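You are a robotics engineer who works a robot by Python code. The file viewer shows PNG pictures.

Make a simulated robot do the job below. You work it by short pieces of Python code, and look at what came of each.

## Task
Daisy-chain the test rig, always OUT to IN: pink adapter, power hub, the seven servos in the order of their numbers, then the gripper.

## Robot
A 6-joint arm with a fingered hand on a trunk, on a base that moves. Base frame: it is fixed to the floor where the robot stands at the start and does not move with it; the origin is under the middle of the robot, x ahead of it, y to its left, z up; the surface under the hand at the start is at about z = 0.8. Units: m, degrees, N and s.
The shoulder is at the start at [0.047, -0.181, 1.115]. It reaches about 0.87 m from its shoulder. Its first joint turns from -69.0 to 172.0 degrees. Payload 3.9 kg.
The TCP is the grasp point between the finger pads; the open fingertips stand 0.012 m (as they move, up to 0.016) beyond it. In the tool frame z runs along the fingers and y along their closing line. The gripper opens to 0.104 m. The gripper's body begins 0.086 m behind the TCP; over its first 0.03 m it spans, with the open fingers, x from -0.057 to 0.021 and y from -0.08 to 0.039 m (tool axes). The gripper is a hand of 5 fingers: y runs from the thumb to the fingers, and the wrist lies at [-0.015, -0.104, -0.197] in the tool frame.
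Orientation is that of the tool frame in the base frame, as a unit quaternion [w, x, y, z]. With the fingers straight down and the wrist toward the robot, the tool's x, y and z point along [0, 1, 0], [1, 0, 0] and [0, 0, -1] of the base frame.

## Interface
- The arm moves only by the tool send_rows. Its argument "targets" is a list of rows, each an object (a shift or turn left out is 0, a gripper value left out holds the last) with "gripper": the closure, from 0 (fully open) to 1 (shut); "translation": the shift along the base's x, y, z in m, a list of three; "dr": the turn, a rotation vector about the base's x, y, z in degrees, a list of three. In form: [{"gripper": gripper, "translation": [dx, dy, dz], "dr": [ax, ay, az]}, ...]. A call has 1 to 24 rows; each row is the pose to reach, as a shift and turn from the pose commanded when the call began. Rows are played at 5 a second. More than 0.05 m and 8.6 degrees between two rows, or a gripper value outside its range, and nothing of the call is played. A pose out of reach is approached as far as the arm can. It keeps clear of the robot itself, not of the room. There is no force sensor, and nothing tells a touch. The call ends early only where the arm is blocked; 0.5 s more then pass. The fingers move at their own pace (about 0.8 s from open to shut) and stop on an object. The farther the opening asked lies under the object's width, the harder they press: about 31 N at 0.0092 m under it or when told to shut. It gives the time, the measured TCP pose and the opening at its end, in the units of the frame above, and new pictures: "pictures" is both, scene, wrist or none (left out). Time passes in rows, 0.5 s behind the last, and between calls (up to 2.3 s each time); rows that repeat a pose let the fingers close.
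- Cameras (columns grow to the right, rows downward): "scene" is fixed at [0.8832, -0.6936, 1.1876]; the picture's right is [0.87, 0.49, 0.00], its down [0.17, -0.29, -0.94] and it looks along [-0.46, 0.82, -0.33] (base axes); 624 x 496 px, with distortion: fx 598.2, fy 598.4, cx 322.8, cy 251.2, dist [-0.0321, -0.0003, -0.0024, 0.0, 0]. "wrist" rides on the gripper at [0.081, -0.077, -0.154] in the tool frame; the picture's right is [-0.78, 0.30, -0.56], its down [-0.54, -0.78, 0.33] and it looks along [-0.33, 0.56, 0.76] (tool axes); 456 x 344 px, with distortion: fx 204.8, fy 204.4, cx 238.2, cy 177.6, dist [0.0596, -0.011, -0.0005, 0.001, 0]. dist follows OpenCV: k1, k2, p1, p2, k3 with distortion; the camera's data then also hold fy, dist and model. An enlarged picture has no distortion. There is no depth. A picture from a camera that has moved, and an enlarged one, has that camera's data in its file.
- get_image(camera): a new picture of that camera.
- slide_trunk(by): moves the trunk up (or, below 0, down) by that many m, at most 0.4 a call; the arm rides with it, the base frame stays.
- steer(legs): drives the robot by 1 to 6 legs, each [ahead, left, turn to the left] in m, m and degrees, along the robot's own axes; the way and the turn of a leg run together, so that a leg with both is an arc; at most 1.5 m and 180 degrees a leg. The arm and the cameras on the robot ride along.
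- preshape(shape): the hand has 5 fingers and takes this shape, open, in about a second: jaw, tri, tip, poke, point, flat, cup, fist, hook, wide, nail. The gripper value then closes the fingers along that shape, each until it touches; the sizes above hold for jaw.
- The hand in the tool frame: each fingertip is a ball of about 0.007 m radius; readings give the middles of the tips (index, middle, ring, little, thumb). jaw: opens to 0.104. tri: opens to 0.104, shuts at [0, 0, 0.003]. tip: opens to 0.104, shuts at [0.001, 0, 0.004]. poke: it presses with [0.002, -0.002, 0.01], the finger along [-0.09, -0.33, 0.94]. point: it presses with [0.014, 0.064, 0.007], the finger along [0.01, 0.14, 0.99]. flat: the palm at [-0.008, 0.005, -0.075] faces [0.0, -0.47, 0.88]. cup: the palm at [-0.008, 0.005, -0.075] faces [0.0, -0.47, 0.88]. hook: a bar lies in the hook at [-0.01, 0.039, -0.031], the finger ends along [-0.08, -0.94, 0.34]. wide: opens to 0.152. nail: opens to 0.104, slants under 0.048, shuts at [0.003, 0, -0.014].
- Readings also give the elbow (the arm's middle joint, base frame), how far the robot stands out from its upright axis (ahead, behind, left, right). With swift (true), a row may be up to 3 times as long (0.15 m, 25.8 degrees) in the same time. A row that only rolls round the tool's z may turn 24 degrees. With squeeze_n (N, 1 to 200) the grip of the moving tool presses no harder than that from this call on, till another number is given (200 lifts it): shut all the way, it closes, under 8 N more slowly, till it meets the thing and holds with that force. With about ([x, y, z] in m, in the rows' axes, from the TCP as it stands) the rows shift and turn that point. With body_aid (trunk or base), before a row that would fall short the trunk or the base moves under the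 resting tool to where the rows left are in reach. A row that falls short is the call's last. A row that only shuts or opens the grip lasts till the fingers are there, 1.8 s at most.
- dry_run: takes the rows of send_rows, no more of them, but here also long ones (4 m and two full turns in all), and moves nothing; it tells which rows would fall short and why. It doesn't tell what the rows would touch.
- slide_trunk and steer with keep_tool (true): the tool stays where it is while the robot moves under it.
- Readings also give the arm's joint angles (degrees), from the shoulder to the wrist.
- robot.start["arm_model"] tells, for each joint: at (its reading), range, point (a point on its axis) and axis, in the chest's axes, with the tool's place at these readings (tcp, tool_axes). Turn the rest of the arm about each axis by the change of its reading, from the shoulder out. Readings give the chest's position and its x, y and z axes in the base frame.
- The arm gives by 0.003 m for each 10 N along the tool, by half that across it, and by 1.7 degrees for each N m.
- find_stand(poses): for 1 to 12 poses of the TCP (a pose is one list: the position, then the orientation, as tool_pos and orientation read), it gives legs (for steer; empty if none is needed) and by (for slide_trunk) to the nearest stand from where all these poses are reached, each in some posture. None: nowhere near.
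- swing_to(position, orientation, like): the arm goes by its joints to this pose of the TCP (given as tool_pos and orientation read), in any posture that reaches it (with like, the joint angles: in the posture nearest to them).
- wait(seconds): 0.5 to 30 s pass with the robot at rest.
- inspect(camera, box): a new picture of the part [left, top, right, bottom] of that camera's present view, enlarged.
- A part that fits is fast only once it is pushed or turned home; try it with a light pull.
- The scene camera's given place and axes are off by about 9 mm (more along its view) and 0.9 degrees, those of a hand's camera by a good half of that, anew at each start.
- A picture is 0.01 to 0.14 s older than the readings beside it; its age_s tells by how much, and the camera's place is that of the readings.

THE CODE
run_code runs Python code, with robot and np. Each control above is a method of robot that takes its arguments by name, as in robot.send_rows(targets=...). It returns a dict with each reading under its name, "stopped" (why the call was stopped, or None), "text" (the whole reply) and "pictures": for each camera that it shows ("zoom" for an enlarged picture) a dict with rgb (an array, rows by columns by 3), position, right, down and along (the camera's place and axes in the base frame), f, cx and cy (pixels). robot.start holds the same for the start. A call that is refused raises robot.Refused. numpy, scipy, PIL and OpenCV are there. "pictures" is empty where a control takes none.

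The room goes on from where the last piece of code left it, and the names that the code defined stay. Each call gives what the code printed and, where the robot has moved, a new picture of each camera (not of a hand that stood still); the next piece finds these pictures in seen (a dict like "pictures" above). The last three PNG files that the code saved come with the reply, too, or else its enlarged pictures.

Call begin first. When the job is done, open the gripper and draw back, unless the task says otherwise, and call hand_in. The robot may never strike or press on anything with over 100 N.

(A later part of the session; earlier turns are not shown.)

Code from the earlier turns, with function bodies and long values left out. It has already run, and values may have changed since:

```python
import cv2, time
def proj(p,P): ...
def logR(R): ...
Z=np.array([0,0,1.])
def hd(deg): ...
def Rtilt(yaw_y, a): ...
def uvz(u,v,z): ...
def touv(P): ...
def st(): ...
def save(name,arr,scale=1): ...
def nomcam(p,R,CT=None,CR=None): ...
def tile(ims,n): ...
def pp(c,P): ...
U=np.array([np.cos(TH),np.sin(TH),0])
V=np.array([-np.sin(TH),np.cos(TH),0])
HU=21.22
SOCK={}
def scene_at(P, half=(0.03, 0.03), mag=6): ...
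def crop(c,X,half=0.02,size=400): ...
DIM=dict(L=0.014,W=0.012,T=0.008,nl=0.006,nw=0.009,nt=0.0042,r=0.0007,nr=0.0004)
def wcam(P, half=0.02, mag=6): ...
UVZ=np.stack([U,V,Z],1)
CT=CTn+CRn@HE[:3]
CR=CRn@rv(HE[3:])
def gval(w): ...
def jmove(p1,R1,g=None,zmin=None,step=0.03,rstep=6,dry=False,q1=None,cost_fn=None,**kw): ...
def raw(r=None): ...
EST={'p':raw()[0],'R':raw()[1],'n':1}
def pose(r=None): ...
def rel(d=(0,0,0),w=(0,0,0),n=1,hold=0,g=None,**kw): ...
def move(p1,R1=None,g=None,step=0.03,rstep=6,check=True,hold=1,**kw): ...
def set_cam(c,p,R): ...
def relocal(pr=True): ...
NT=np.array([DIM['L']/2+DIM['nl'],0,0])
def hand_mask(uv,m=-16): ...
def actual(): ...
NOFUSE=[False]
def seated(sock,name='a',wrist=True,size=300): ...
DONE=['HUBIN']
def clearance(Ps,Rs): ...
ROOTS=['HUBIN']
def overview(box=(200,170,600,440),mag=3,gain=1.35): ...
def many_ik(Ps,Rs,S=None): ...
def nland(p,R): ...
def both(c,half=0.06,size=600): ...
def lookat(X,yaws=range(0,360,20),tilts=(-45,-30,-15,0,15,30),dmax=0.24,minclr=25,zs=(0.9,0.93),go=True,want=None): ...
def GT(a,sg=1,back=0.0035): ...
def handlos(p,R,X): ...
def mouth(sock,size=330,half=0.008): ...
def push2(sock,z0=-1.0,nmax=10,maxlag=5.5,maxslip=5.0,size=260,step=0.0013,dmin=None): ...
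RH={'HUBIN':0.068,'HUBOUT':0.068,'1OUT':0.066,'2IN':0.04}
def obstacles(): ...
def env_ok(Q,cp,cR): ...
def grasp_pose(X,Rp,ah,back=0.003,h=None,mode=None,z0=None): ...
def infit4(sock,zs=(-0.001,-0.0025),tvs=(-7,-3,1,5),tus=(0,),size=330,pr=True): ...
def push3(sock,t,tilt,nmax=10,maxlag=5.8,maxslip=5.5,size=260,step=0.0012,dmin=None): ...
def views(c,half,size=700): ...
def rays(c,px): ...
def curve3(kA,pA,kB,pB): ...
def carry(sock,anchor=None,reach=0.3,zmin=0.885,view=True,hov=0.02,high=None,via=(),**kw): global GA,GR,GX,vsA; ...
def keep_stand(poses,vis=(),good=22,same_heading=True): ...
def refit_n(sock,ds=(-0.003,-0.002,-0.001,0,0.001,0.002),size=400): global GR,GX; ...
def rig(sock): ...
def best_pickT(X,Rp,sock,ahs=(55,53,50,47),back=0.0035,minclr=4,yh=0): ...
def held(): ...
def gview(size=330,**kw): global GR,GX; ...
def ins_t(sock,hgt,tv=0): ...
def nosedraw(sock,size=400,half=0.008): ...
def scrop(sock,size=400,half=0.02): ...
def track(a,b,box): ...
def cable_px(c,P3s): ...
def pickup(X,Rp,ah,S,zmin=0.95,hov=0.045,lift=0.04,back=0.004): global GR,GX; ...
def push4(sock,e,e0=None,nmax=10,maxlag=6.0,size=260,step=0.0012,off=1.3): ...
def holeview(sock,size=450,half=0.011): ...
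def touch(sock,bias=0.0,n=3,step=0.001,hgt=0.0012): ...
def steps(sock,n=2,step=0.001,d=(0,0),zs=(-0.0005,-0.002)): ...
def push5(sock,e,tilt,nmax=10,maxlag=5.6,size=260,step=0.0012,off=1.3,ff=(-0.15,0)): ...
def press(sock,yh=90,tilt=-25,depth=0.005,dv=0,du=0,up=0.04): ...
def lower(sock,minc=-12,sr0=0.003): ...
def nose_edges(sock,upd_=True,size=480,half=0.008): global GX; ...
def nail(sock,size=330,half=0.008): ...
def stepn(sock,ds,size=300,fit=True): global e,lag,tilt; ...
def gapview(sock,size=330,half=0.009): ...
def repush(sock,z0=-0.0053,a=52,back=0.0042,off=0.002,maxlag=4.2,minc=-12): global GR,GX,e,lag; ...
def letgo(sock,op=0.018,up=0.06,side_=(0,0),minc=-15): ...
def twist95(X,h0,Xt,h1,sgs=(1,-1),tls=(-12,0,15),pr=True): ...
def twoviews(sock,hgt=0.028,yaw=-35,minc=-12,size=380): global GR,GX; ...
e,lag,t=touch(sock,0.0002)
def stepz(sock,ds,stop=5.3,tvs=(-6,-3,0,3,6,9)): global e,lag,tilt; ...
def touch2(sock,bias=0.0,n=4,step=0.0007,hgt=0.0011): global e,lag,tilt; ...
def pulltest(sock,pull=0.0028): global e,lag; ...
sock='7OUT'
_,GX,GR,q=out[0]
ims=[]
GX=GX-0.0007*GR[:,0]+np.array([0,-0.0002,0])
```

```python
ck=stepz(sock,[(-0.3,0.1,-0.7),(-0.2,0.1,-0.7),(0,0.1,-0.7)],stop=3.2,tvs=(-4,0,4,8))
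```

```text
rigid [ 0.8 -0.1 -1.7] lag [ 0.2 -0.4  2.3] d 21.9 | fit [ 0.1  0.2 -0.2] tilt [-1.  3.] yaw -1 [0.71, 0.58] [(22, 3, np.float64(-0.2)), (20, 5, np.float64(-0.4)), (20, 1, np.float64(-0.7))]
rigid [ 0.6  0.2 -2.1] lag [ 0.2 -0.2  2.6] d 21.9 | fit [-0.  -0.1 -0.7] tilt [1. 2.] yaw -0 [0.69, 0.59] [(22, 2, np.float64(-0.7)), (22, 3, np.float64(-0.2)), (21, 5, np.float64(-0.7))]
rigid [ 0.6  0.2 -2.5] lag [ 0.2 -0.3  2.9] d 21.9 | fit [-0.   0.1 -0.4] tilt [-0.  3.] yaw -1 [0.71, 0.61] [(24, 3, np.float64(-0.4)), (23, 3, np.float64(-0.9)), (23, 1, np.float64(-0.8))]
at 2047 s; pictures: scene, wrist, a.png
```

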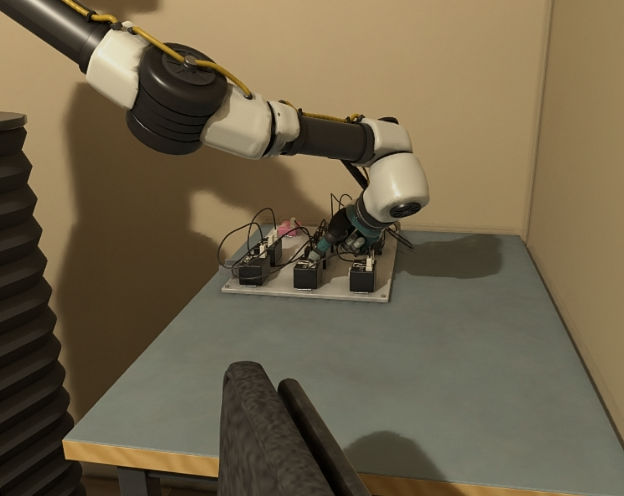

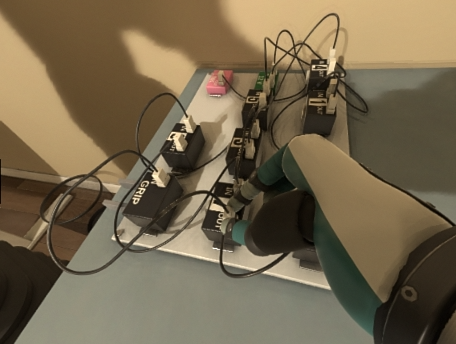

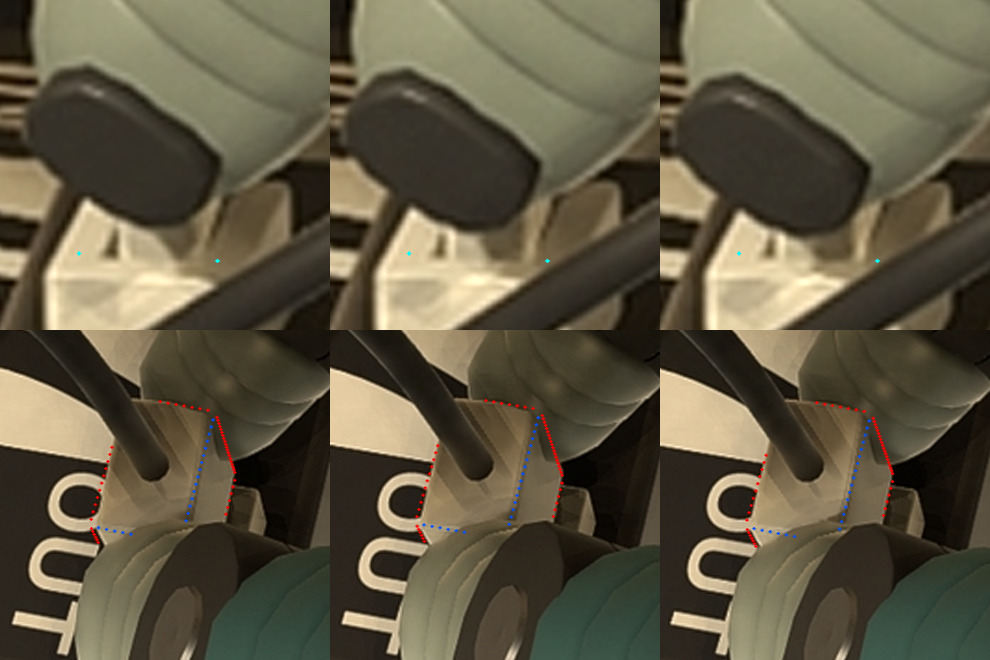

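```python
ck=stepz(sock,[(0.1,0.15,-0.7),(0.1,0.1,-0.7),(0.1,0,-0.6)],stop=4.0,tvs=(-4,0,4,8))
```

```text
rigid [ 0.7  0.1 -2.5] lag [ 0.2 -0.5  3.6] d 21.9 | fit [ 0.   0.  -0.4] tilt [0. 3.] yaw -1 [0.72, 0.61] [(24, 3, np.float64(-0.4)), (23, 3, np.float64(-0.9)), (23, 1, np.float64(-0.8))]
rigid [ 1.   0.1 -3.1] lag [ 0.4 -0.7  3.7] d 21.1 | fit [-0.2  0.1 -0.7] tilt [-1.  4.] yaw -1 [0.73, 0.64] [(24, 4, np.float64(-0.7)), (24, 1, np.float64(-1.4)), (23, 1, np.float64(-2.2))]
rigid [ 0.6  0.6 -4.2] lag [-0.1 -0.1  3.2] d 21.5 | fit [ 0.2  0.2 -1.7] tilt [1. 3.] yaw -1 [0.69, 0.61] [(22, 3, np.float64(-1.7)), (22, 0, np.float64(-2.3)), (21, -3, np.float64(-2.6))]
at 2049 s; pictures: scene, wrist, a.png
```

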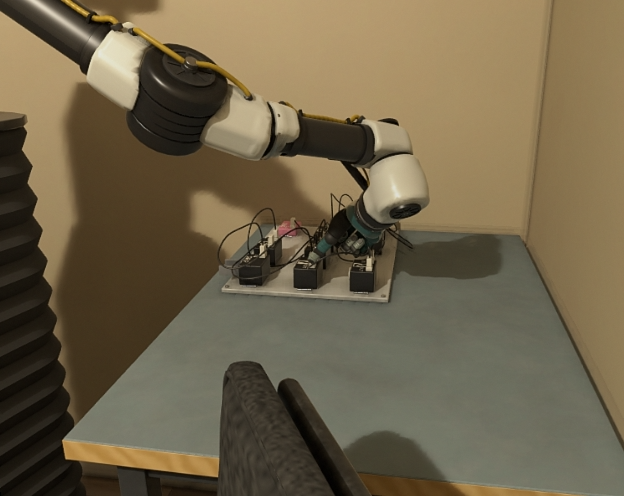

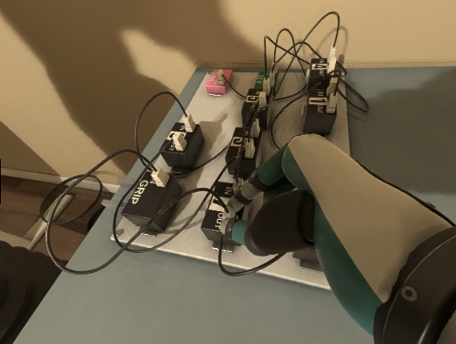

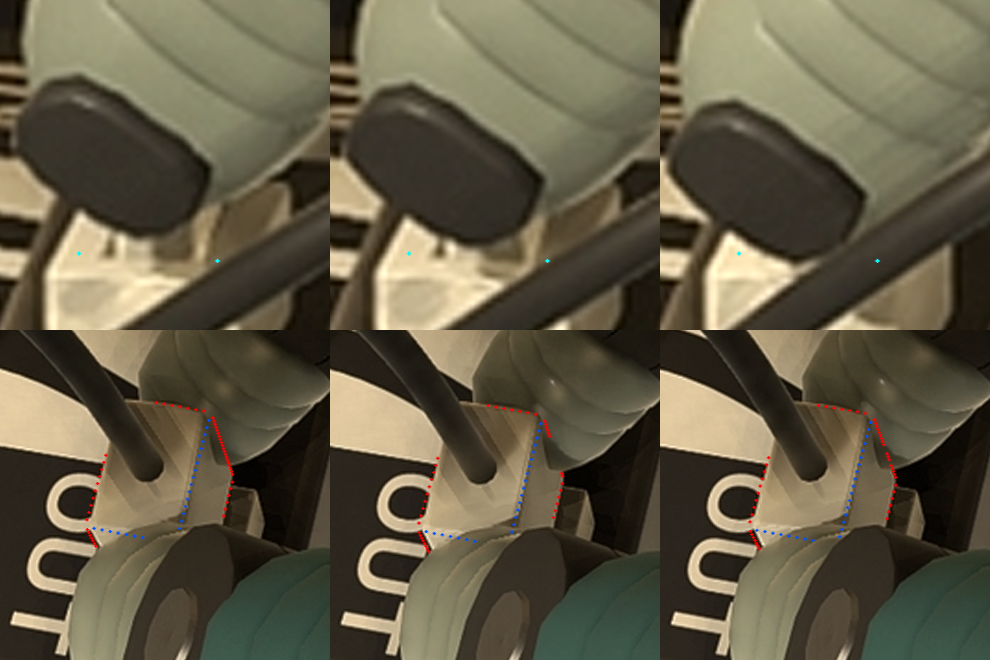

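```python
ck=stepz(sock,[(0.1,0,-1.0),(0,-0.1,-1.0),(0,-0.15,-1.0),(0,-0.15,-1.0)],stop=4.9,tvs=(-4,0,4)); save('b',overview((280,190,420,300),6))
```

```text
rigid [ 1.2  0.6 -5. ] lag [ 0.4 -0.1  3.4] d 20.6 | fit [-0.   0.1 -3.2] tilt [-1.  1.] yaw -0 [0.65, 0.67] [(16, 1, np.float64(-3.2)), (15, -3, np.float64(-3.7)), (14, 4, np.float64(-3.1))]
rigid [ 1.2  0.4 -5.2] lag [ 0.4 -0.2  4.2] d 21.7 | fit [ 0.  -0.  -3.5] tilt [-1.  0.] yaw -0 [0.66, 0.66] [(17, 0, np.float64(-3.5)), (15, -2, np.float64(-4.2)), (14, 4, np.float64(-3.5))]
rigid [ 1.2  0.6 -7.1] lag [0.3 0.1 3.3] d 21.7 | fit [ 0.3  0.5 -4.7] tilt [-0.  4.] yaw 1 [0.9, 0.71] [(20, 4, np.float64(-4.7)), (19, 1, np.float64(-5.3)), (17, 1, np.float64(-6.1))]
click
at 2051 s; pictures: scene, wrist, a.png, b.png
```

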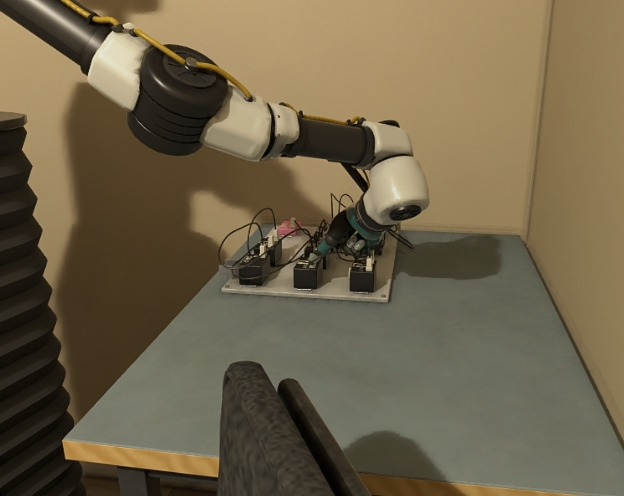

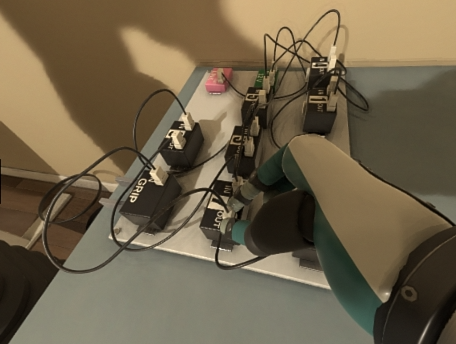

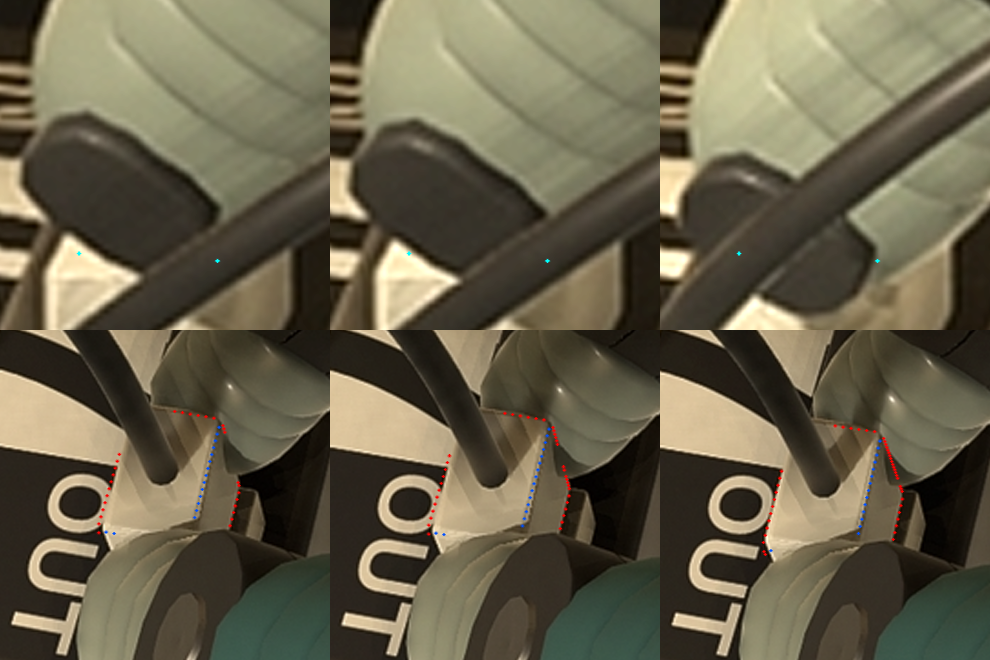

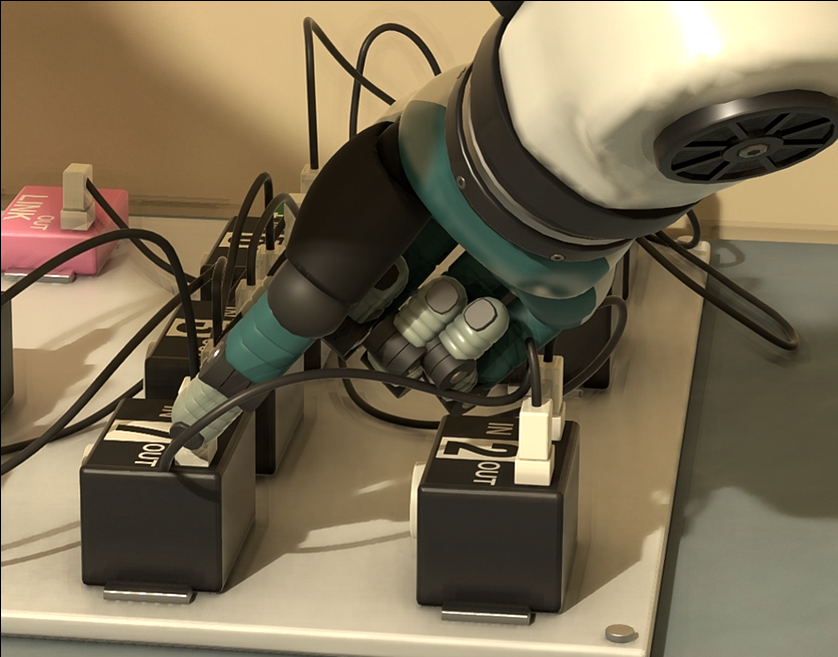

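```python
ck=stepz(sock,[(0,-0.1,-0.8)]*4,stop=4.7,tvs=(-3,0,3))
```

```text
rigid [ 1.1  0.6 -7.9] lag [0.3 0.2 3.3] d 21.7 | fit [ 0.4  0.3 -5.5] tilt [0. 3.] yaw 1 [0.91, 0.74] [(21, 3, np.float64(-5.5)), (20, 3, np.float64(-5.7)), (19, 1, np.float64(-6.0))]
rigid [ 1.4  0.7 -8.3] lag [0.6 0.4 3.7] d 21.7 | fit [ 0.3  0.3 -5.7] tilt [-1.  2.] yaw 1 [0.91, 0.73] [(22, 2, np.float64(-5.7)), (21, 1, np.float64(-6.2)), (19, -1, np.float64(-6.7))]
rigid [ 1.   0.8 -8.8] lag [0.2 0.6 4. ] d 21.1 | fit [ 0.3  0.4 -5.6] tilt [-0.  3.] yaw 1 [0.9, 0.73] [(22, 3, np.float64(-5.6)), (22, 0, np.float64(-6.1)), (20, -1, np.float64(-6.6))]
rigid [ 1.5  0.9 -8.9] lag [0.7 0.8 4.8] d 21.1 | fit [ 0.3  0.4 -5.6] tilt [-1.  2.] yaw 1 [0.91, 0.75] [(23, 2, np.float64(-5.6)), (23, 1, np.float64(-6.1)), (20, -3, np.float64(-6.5))]
at 2054 s; pictures: scene, wrist, a.png
```

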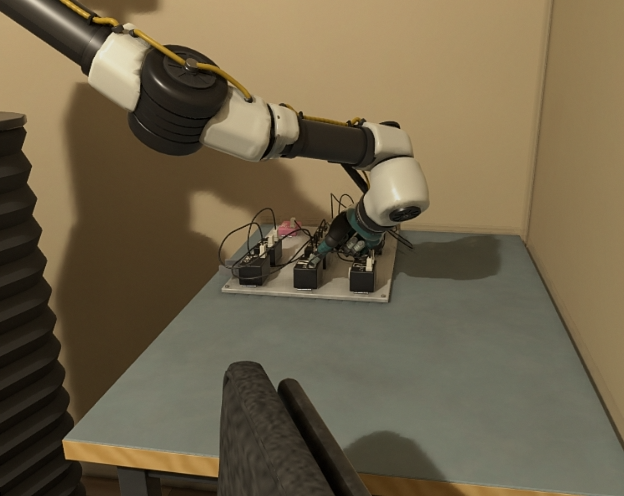

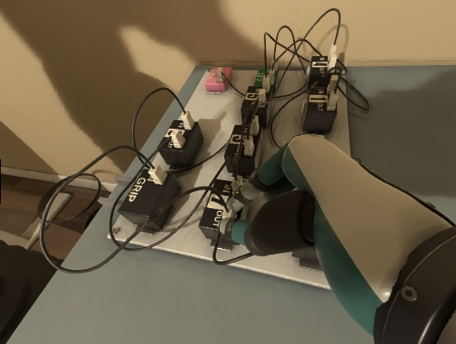

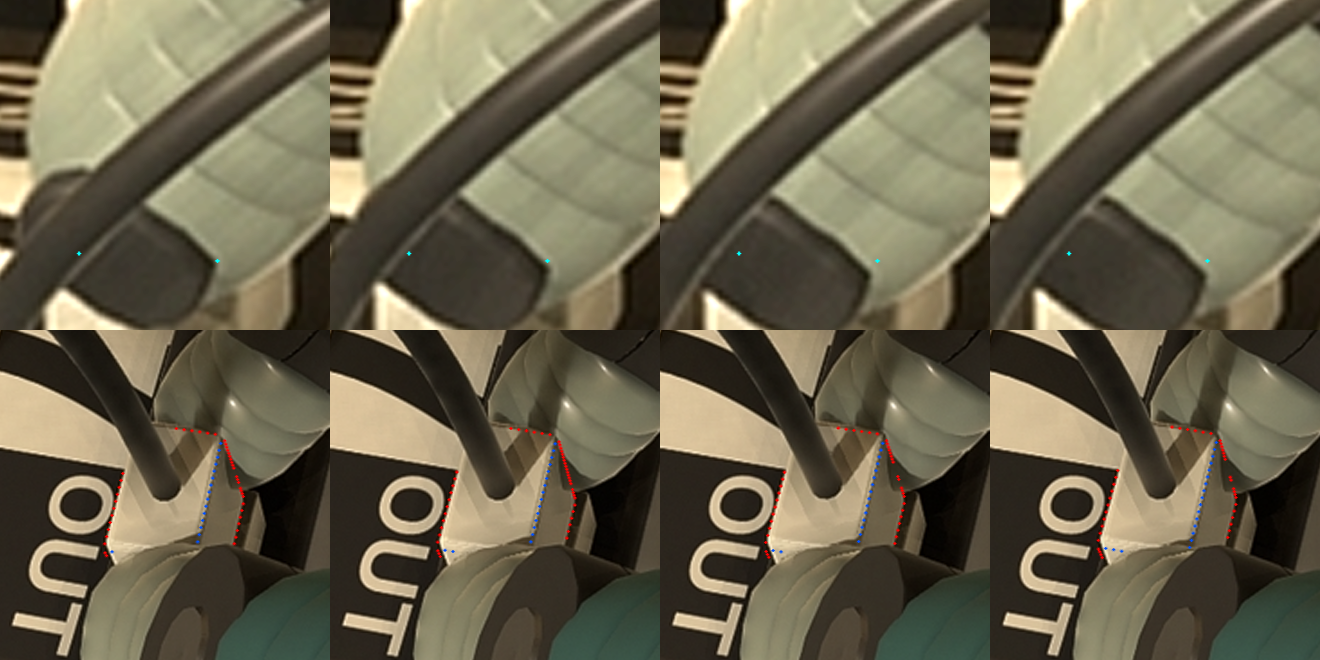

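```python
rel(uvz(*(lag*[0.8,0.8,0.95]))/1000+0.0008*Z,n=3,hold=1); rel(g=gval(0.017),hold=1); NOFUSE[0]=False; EST.update(p=raw()[0],R=raw()[1],n=1)
ims=[]; p,R=pose(); move(p-0.008*R[:,2]+0.008*Z,R,step=0.005,minc=-20); ims.append(overview((280,180,420,300),4))
for k in range(2):
    p,R=pose(); move(p+0.018*Z,R,step=0.008,minc=-20); ims.append(overview((280,180,420,300),4))
h=min(i.shape[0] for i in ims); save('b',np.hstack([i[:h] for i in ims]))
e,im=seated(sock,name=None,size=350); save('a',np.hstack([im,gapview(sock,350)]))
```

```text
7OUT tip [-0.01  0.08 -5.64] tilt [-0.3  0.2] [(0.64, 89)]
at 2060 s; pictures: scene, wrist, b.png, a.png
```

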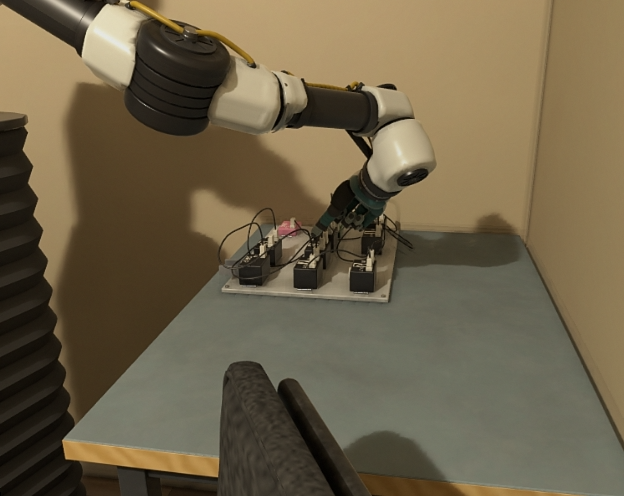

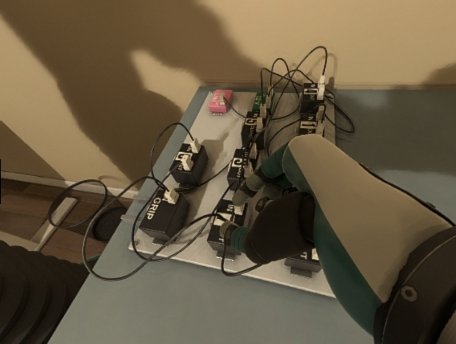

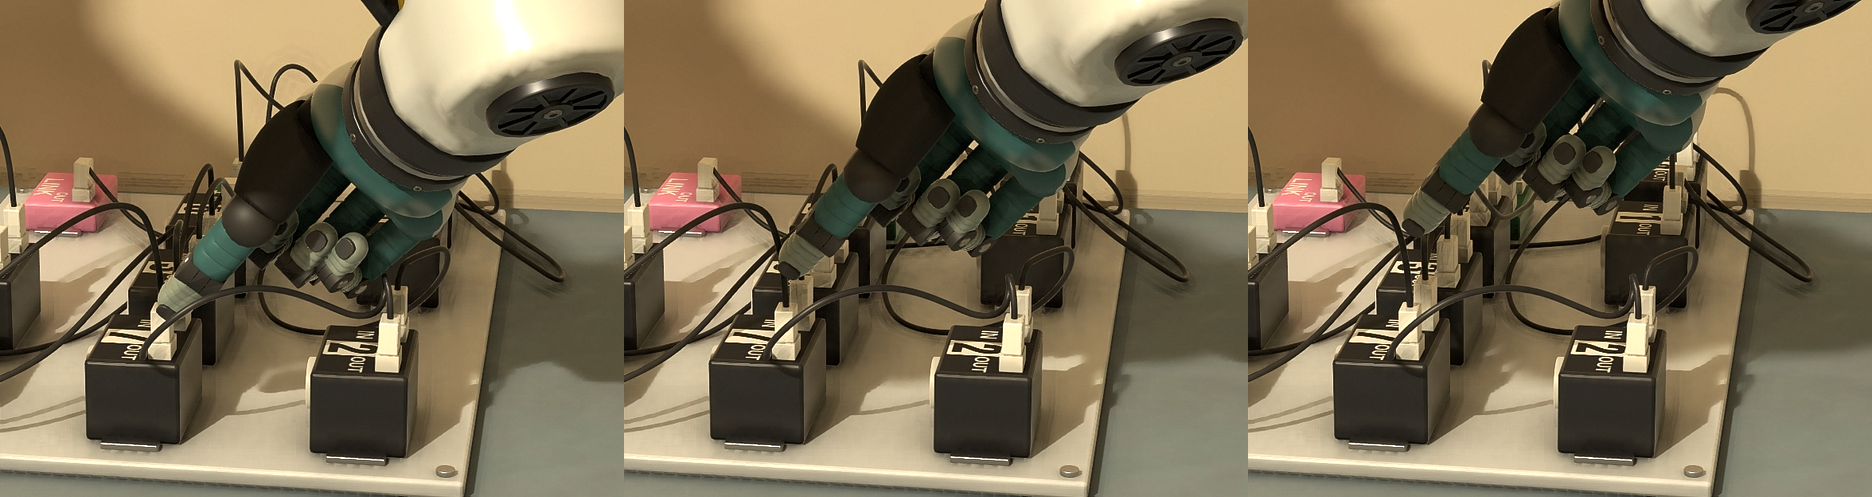

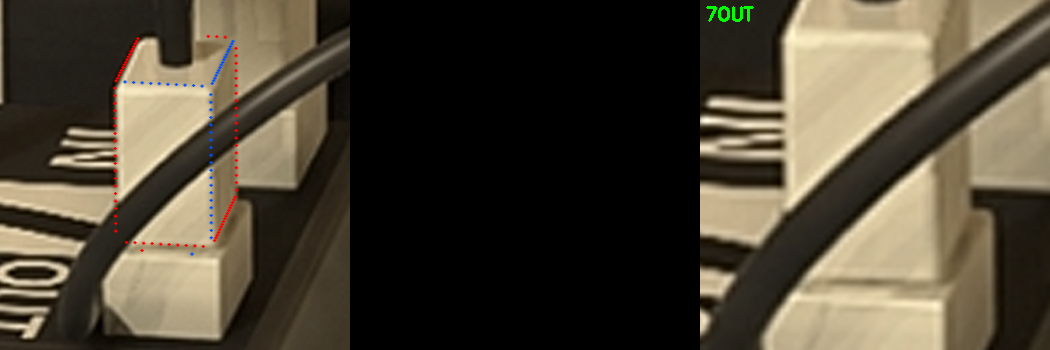

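```python
DONE.append('7OUT'); ROOTS.append('7OUT'); RH['7OUT']=0.055
p,R=pose(); move(p+uvz(0,-0.01,0.07),R,step=0.015,minc=-20)
ORDER=['LINKOUT','HUBIN','HUBOUT','1IN','1OUT','2IN','2OUT','3IN','3OUT','4IN','4OUT','5IN','5OUT','6IN','6OUT','7IN','7OUT','GIN']
ims=[]
for s_ in ORDER:
    e_,im=seated(s_,name=None,wrist=False,size=300); im=im[:300,:300].copy(); cv2.putText(im,s_,(5,20),0,0.6,(0,255,0),2); ims.append(im)
save('a',tile(ims,6)); save('b',overview((205,175,425,310),6))
```

```text
LINKOUT tip [-0.2  -0.16 -5.89] tilt [-0.4 -0.7] [(0.66, 88)]
HUBIN tip [-0.46 -0.02 -6.11] tilt [-0.9  0. ] [(0.57, 85)]
HUBOUT tip [ 0.09 -0.02 -4.48] tilt [-0.6 -0.5] [(0.5, 89)]
1IN tip [ 0.42  0.15 -5.85] tilt [1.2 0.6] [(0.5, 85)]
1OUT tip [-0.09  0.01 -5.62] tilt [-0.2  0. ] [(0.67, 80)]
2IN tip [ 0.08  0.   -5.43] tilt [ 0. -0.] [(0.63, 87)]
2OUT tip [ 0.01  0.03 -5.98] tilt [-0.9  0.1] [(0.69, 86)]
3IN tip [ 0.2   0.21 -5.29] tilt [0.8 0.8] [(0.62, 88)]
3OUT tip [-0.01 -0.09 -5.87] tilt [-0.1 -0.3] [(0.67, 86)]
4IN tip [-0.25  0.06 -5.78] tilt [0.3 0.4] [(0.48, 81)]
4OUT tip [-0.15 -0.01 -5.53] tilt [1.4 0.2] [(0.65, 78)]
5IN tip [-0.27 -0.01 -5.89] tilt [-0.2 -0. ] [(0.59, 86)]
5OUT tip [-0.1   0.16 -6.47] tilt [0.2 0.8] [(0.64, 84)]
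6IN tip [-0.06  0.03 -5.6 ] tilt [0.2 0.2] [(0.59, 89)]
6OUT tip [-0.1  -0.12 -5.92] tilt [-0.7 -0.6] [(0.61, 90)]
7IN tip [-0.   -0.09 -4.44] tilt [-0.2 -0.4] [(0.69, 91)]
7OUT tip [-0.01  0.05 -5.67] tilt [-0.3  0.1] [(0.64, 89)]
GIN tip [-0.07  0.11 -5.59] tilt [-0.5  0.4] [(0.72, 91)]
at 2061 s; pictures: scene, wrist, a.png, b.png
```

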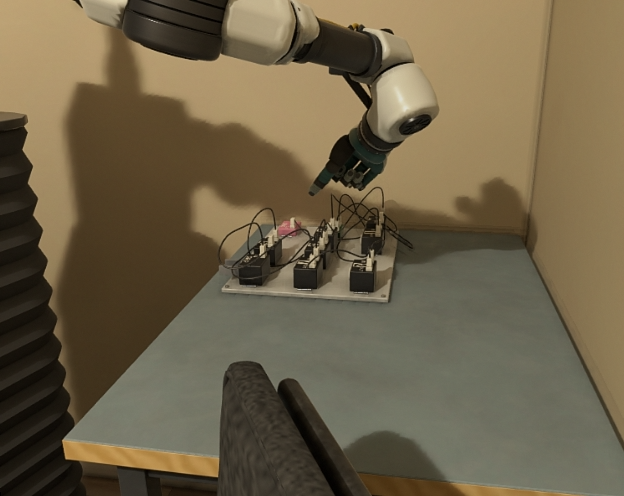

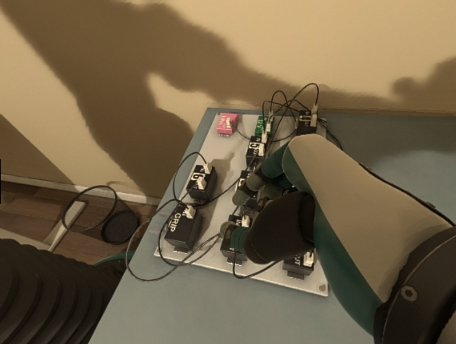

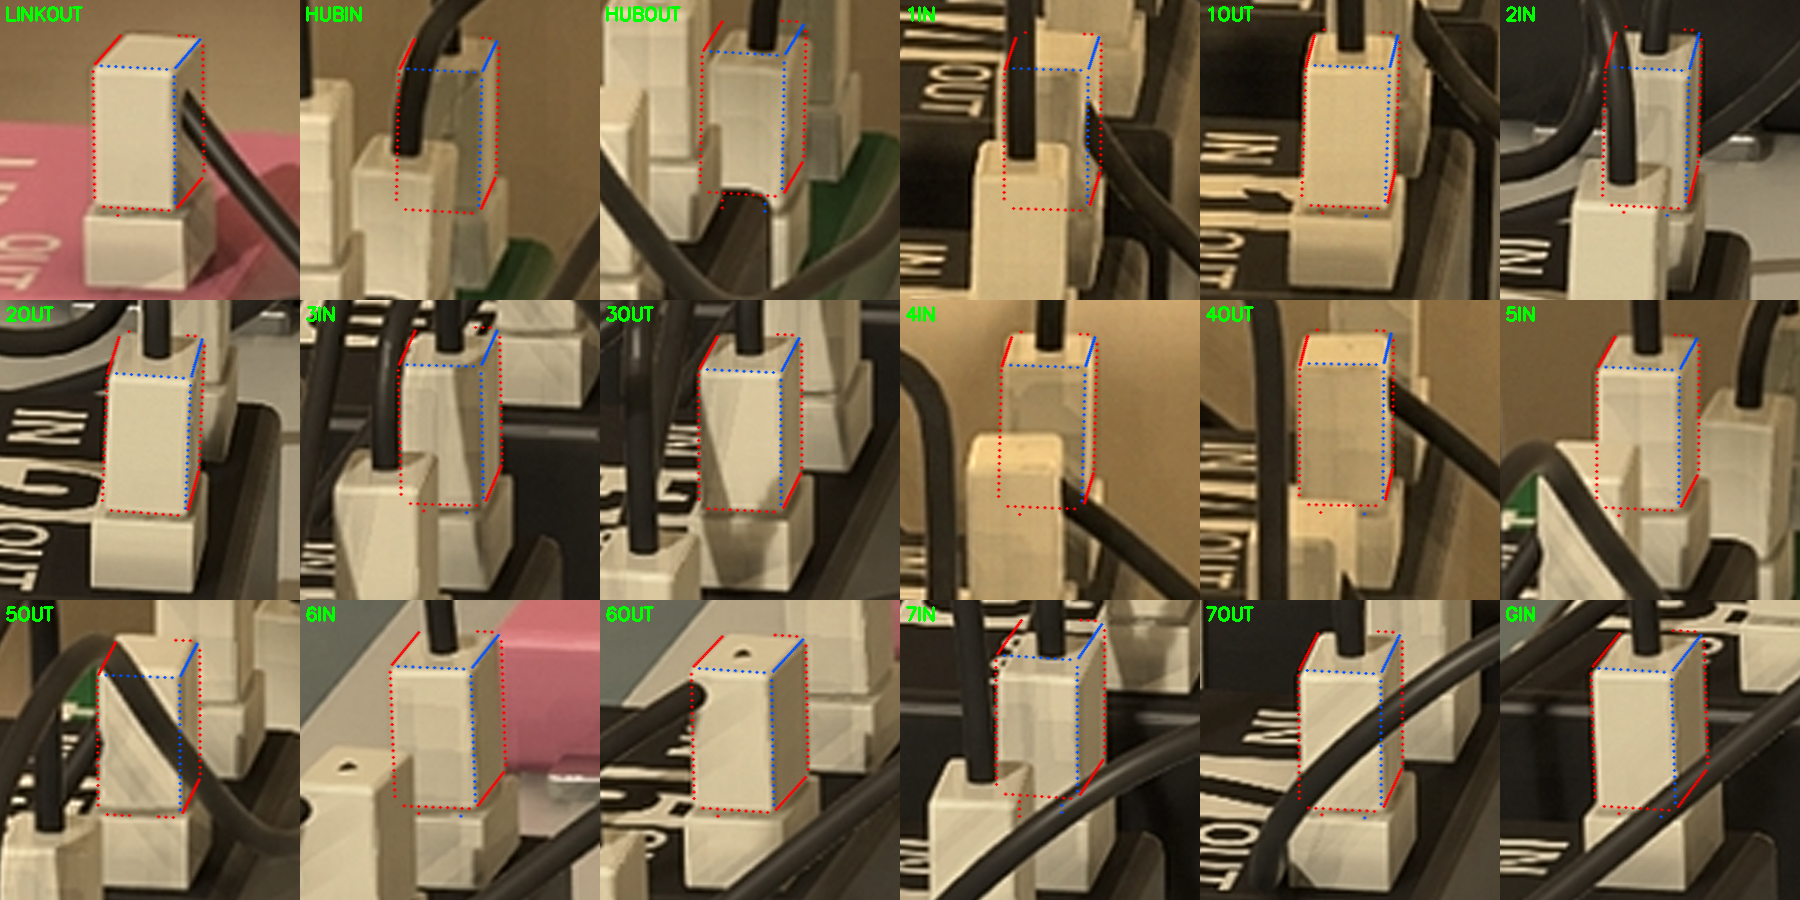

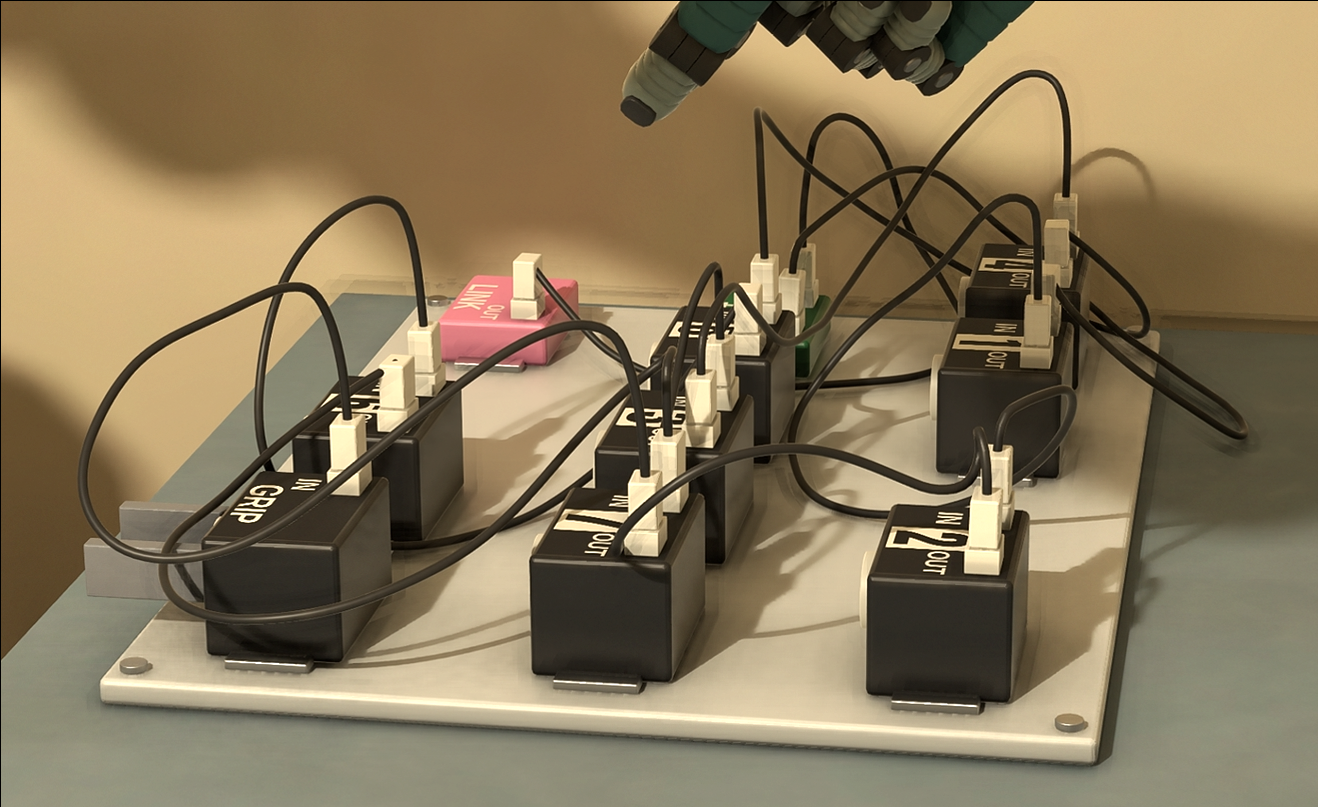

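```python
def homeview(sock,size=440,half=0.012):
    R0=np.stack([-Z,V,np.cross(-Z,V)],1); X0=SOCK[sock]-0.0058*Z-R0@NT; s=scene_at([X0],(0.02,0.02)); k=crop(s,X0-0.001*Z,half,size)
    im=np.clip(k['rgb'].astype(float)*230/np.percentile(k['rgb'],98),0,255).astype(np.uint8).copy()
    for zz in (DIM['L']/2,-DIM['L']/2):
        for x,y in pp(k,np.array([X0+zz*Z+a*0.0052*U-0.006*V for a in (-1,1)])): cv2.line(im,(int(x-7),int(round(y))),(int(x+7),int(round(y))),(255,0,0),1)
    cv2.putText(im,sock,(5,20),0,0.6,(0,255,0),2); return im
save('a',tile([homeview(s_) for s_ in ('HUBOUT','7IN','3IN','2IN','2OUT','7OUT','6IN','4OUT')],4))
```

```text
at 2061 s; pictures: a.png
```

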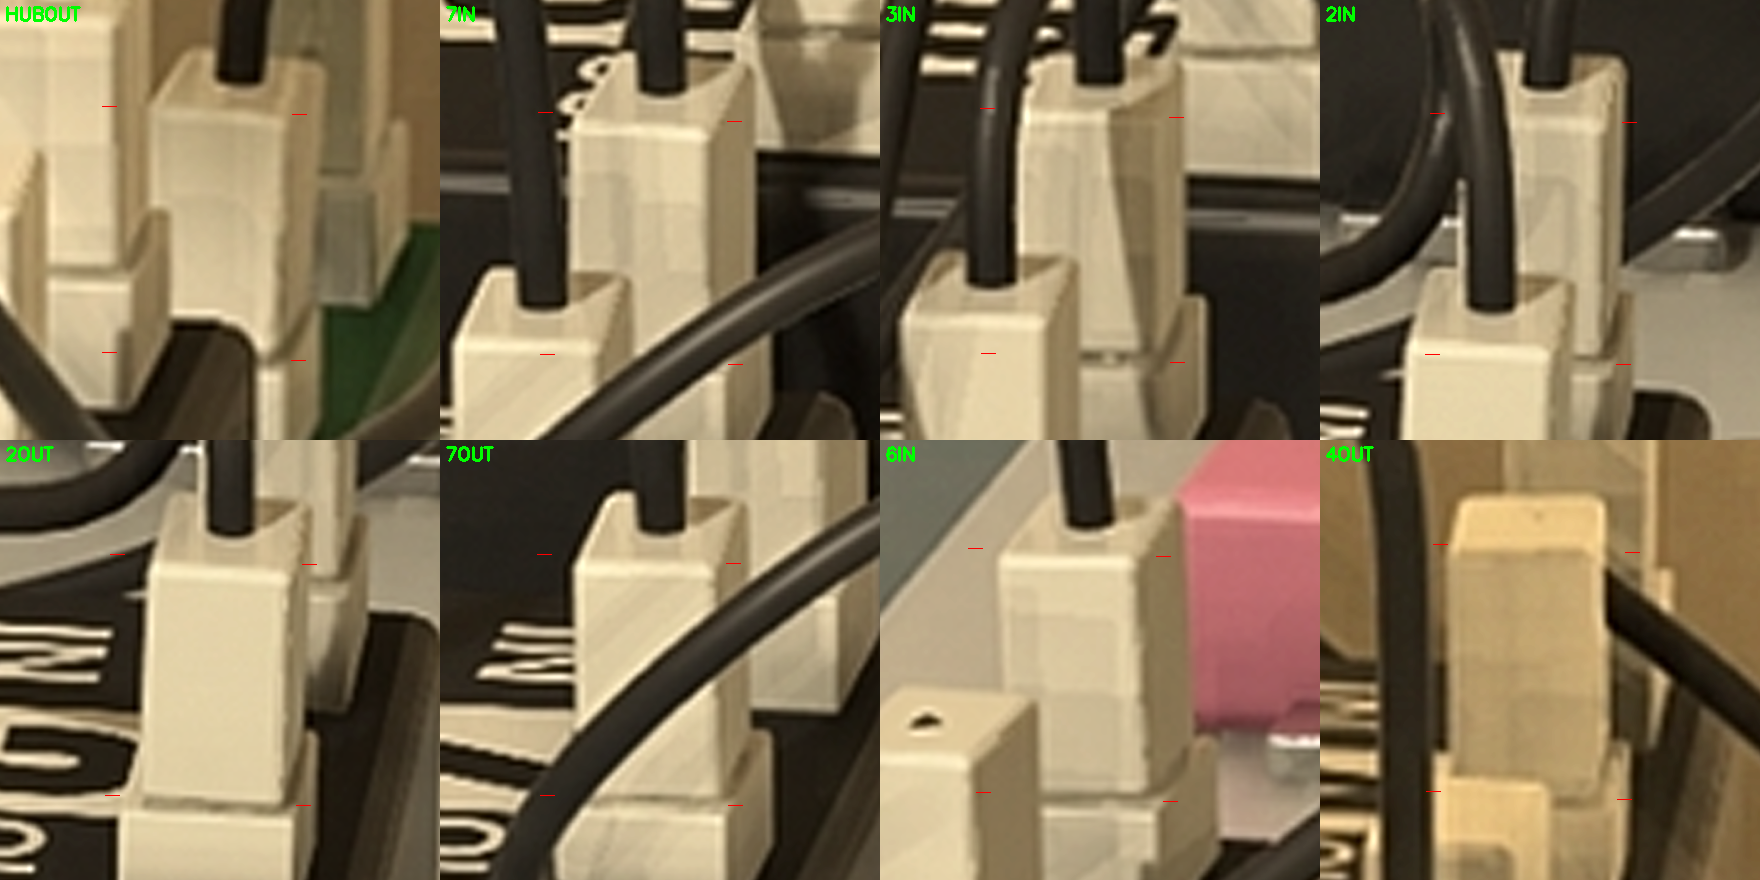

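```python
def sidepose(socks,maxel=42,dmax=0.24,S=None,minclr=18):
    Ts=np.array([SOCK[s_]+0.001*Z for s_ in socks]); T0=Ts.mean(0); p0,R0=pose(); out=[]
    nm,c,h=obstacles(); keep=[i for i,n in enumerate(nm) if 'root' not in n and n not in socks and n not in [s_+'plug' for s_ in socks] and n not in('table','board','lwall','bwall','chair')]; c=c[keep]; h=h[keep]
    cams=[]
    for az in range(0,360,15):
        if abs(np.sin(np.radians(az)))>0.88: continue
        for el in (15,22,30,38):
            if el>maxel: continue
            for d in (0.13,0.16,0.2,0.24):
                if d>dmax: continue
                C=T0+d*(np.cos(np.radians(el))*hd(HU+az)+np.sin(np.radians(el))*Z); ok=True
                for T in Ts:
                    pts=(T+np.linspace(0.06,1,40)[:,None]*(C-T))@UVZ
                    if (np.abs(pts[:,None]-c)<h+0.001).all(2).any(): ok=False
                if ok: cams.append((C,az,el,d))
    Ps=[];Rs=[];cost=[];inf=[]
    for y in range(0,360,20):
        for a in (-50,-35,-20,0,20,35,50,65):
            R=Rtilt(HU+y,a)
            for C,az,el,d in cams:
                P=C-R@CT
                if P[2]<0.84: continue
                cam=nomcam(P,R,CT,CR); dd=Ts-C
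                if (dd@cam['along']<0.55*d).any(): continue
                uv=proj(cam,np.vstack([Ts,Ts+0.016*Z]))
                if (uv<25).any() or (uv>[431,319]).any() or hand_mask(uv,0).any(): continue
                Ps.append(P); Rs.append(R); cost.append(10*d+0.02*el+0.25*np.linalg.norm(logR(R@R0.T))); inf.append((az,el,d,y,a))
    o=np.argsort(cost)[:1500]; o=[i for i in o if clearance([Ps[i]],[Rs[i]])[0]>minclr][:400]
    if not o: print('none'); return None
    sc,Q=many_ik([Ps[i] for i in o],[Rs[i] for i in o]); print(len(cams),len(Ps),len(o),(sc>8).sum())
    res=[(Ps[i],Rs[i],inf[i],s_) for i,s_ in zip(o,sc) if s_>8]
    for r in res[:3]: print(touv(r[0]).round(3),r[2],round(r[3]),clearance([r[0]],[r[1]]),nland(r[0],r[1]))
    return res
RES={}
for ss in (('2IN',),('3IN',),('HUBOUT',)):
    print(ss); RES[ss]=sidepose(ss)
```

```text
('2IN',)
288 2754 400 162
[ 0.614 -0.084  0.847] (240, 15, 0.13, 80, 50) 8 (22.0, '2OUTroot', 27) 1
[ 0.592 -0.064  0.892] (225, 15, 0.13, 80, 65) 13 (18.1, '2OUTroot', 27) 3
[ 0.617 -0.079  0.862] (240, 22, 0.13, 80, 50) 10 (29.5, '2OUTroot', 27) 1
('3IN',)
288 2754 342 99
[0.476 0.021 0.907] (195, 22, 0.13, 60, 65) 40 (20.9, '3INroot', 26) 9
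[0.478 0.089 0.924] (195, 30, 0.13, 80, 65) 28 (19.3, '6INroot', 31) 12
[0.532 0.031 0.893] (240, 38, 0.13, 80, 50) 23 (19.7, 'GINroot', 31) 8
('HUBOUT',)
273 2160 174 10
[0.462 0.291 0.917] (240, 38, 0.13, 120, 65) 11 (21.3, '4INroot', 4) 7
[0.497 0.222 0.935] (240, 38, 0.16, 100, 65) 9 (22.6, '6INroot', 31) 9
[0.45  0.27  0.935] (240, 38, 0.16, 120, 65) 17 (22.5, '6INroot', 31) 8
at 2061 s; pictures: none, as the robot has not moved
```

```python
for ss in (('2IN',),('3IN',),('HUBOUT',),('2IN','3IN')):
    print(ss); RES[ss]=sidepose(ss,minclr=48)
```

```text
('2IN',)
288 2754 106 12
[0.496 0.074 0.939] (240, 38, 0.13, 140, 65) 11 (50.9, '1OUTroot', 0) 12
[ 0.583 -0.074  0.939] (225, 30, 0.16, 80, 65) 13 (49.0, '7OUTroot', 31) 3
[ 0.614 -0.084  0.912] (240, 38, 0.16, 80, 50) 11 (65.1, '2OUTroot', 26) 1
('3IN',)
288 2754 26 6
[0.437 0.032 0.959] (210, 30, 0.2, 80, 65) 25 (57.7, '7INroot', 4) 15
[0.41  0.093 0.959] (210, 30, 0.2, 100, 65) 18 (53.7, '3INroot', 4) 17
[0.473 0.029 0.959] (240, 30, 0.2, 100, 65) 12 (55.5, 'GINroot', 31) 13
('HUBOUT',)
273 2160 5 0
('2IN', '3IN')
284 1096 196 41
[0.461 0.071 0.959] (180, 30, 0.2, 80, 65) 28 (51.9, 'GINroot', 31) 15
[0.484 0.01  0.959] (225, 30, 0.2, 100, 65) 9 (65.4, '2INroot', 4) 12
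[0.466 0.005 0.959] (180, 30, 0.2, 60, 65) 37 (54.7, 'GINroot', 31) 10
at 2061 s; pictures: none, as the robot has not moved
```

```python
P,R,_,_=RES[('2IN','3IN')][0]; P=P+0.025*Z; print(touv(P+R@CT).round(3),many_ik([P],[R])[0]); print(jmove(P,R,zmin=0.98,dry=True).round(3))
```

```text
[0.275 0.024 0.978] [28.0819]
q1 [  8.  20.  90. -37. -51. -12.] viol 0.33 z 0.982..0.998 u 0.41..0.48 v -0.07..0.07 det 0.34
[[ 0.413 -0.067  0.982]
 [ 0.432 -0.035  0.995]
 [ 0.448 -0.008  0.998]
 [ 0.46   0.019  0.997]
 [ 0.47   0.042  0.997]
 [ 0.476  0.057  0.997]
 [ 0.479  0.063  0.997]
 [ 0.475  0.063  0.994]
 [ 0.461  0.071  0.984]]
at 2061 s; pictures: none, as the robot has not moved
```

```python
jmove(P,R,zmin=0.98,step=0.02,rstep=5); relocal(); relocal()
def wgap(sock,size=300,half=0.012):
    p,R=actual(); c=SOCK[sock]+0.004*Z; uv=proj(nomcam(p,R,CT,CR),c)
    if hand_mask(uv,0)[0] or not(12<uv[0,0]<444 and 12<uv[0,1]<332): return None
    w=set_cam(wcam([c],0.018),p,R); k=crop(w,c,half,size); im=np.clip(k['rgb'].astype(float)*230/np.percentile(k['rgb'],98),0,255).astype(np.uint8).copy()
    q=pp(k,np.array([c,c+0.01*Z])); ang=np.degrees(np.arctan2(q[1,0]-q[0,0],q[0,1]-q[1,1])); im=cv2.warpAffine(im,cv2.getRotationMatrix2D((size/2,size/2),ang,1.15),(size,size))
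    cv2.putText(im,sock,(5,20),0,0.6,(0,255,0),2); return im
ims=[x for x in (wgap(s_,360) for s_ in ORDER) if x is not None]; save('a',tile(ims,5))
```

```text
Traceback (most recent call last):
  File "code496", line 2, in <module>
    jmove(P,R,zmin=0.98,step=0.02,rstep=5); relocal(); relocal()
                                            ~~~~~~~^^
  File "code60", line 17, in relocal
    p,R=pose(); w=wloc()
                  ~~~~^^
  File "code82", line 8, in wloc
    o=match(c,0.004,0.6); c['n']=0; c['e']=9
  File "code26", line 32, in match
    out={}; h,w=c['rgb'].shape[:2]; r=int(rad/RES)
                                          ~~~^~~~
TypeError: unsupported operand type(s) for /: 'float' and 'dict'
at 2066 s; pictures: scene, wrist, 12633_zoom.png, 12634_zoom.png, 12635_zoom.png
```

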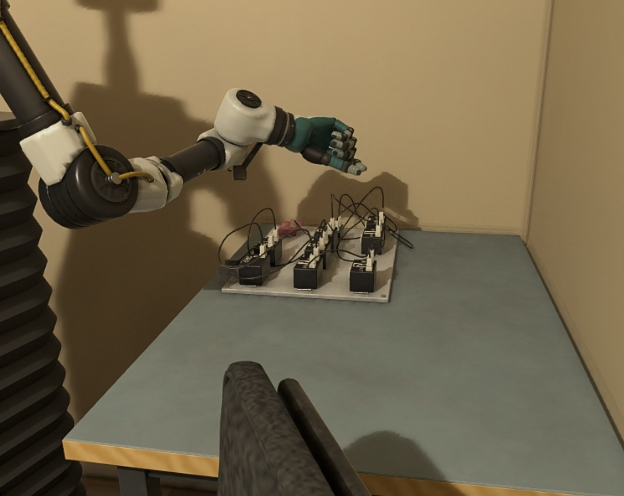

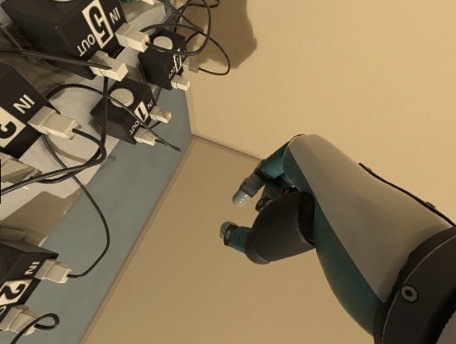

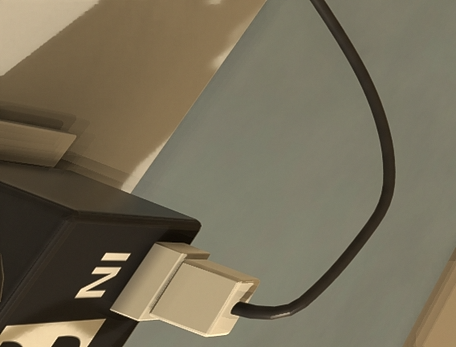

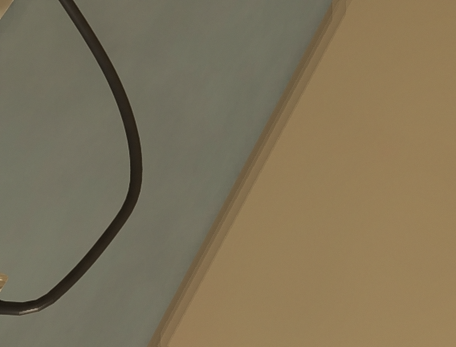

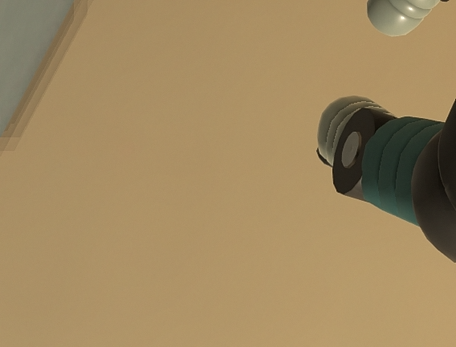

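```python
POSES=RES
RES=0.0002; relocal(); relocal()
def wgap(sock,size=300,half=0.012):
    p,R=pose(); c=SOCK[sock]+0.004*Z; uv=proj(nomcam(p,R,CT,CR),c); cam=nomcam(p,R,CT,CR); d=c-cam['position']
    if d@cam['along']<0.45*np.linalg.norm(d) or hand_mask(uv,0)[0] or not(12<uv[0,0]<444 and 12<uv[0,1]<332): return None
    w=set_cam(wcam([c],0.018),p,R); k=crop(w,c,half,size); im=np.clip(k['rgb'].astype(float)*230/np.percentile(k['rgb'],98),0,255).astype(np.uint8).copy()
    q=pp(k,np.array([c,c+0.01*Z])); ang=np.degrees(np.arctan2(q[1,0]-q[0,0],q[0,1]-q[1,1])); im=cv2.warpAffine(im,cv2.getRotationMatrix2D((size/2,size/2),ang,1.15),(size,size))
    cv2.putText(im,sock,(5,20),0,0.6,(0,255,0),2); return im
ims=[x for x in (wgap(s_,380) for s_ in ORDER) if x is not None]; save('a',tile(ims,5))
```

```text
reloc [-0.5  0.5  0.7] 9 0.16
reloc [ 0.1 -0.  -0. ] 9 0.11
at 2066 s; pictures: a.png
```

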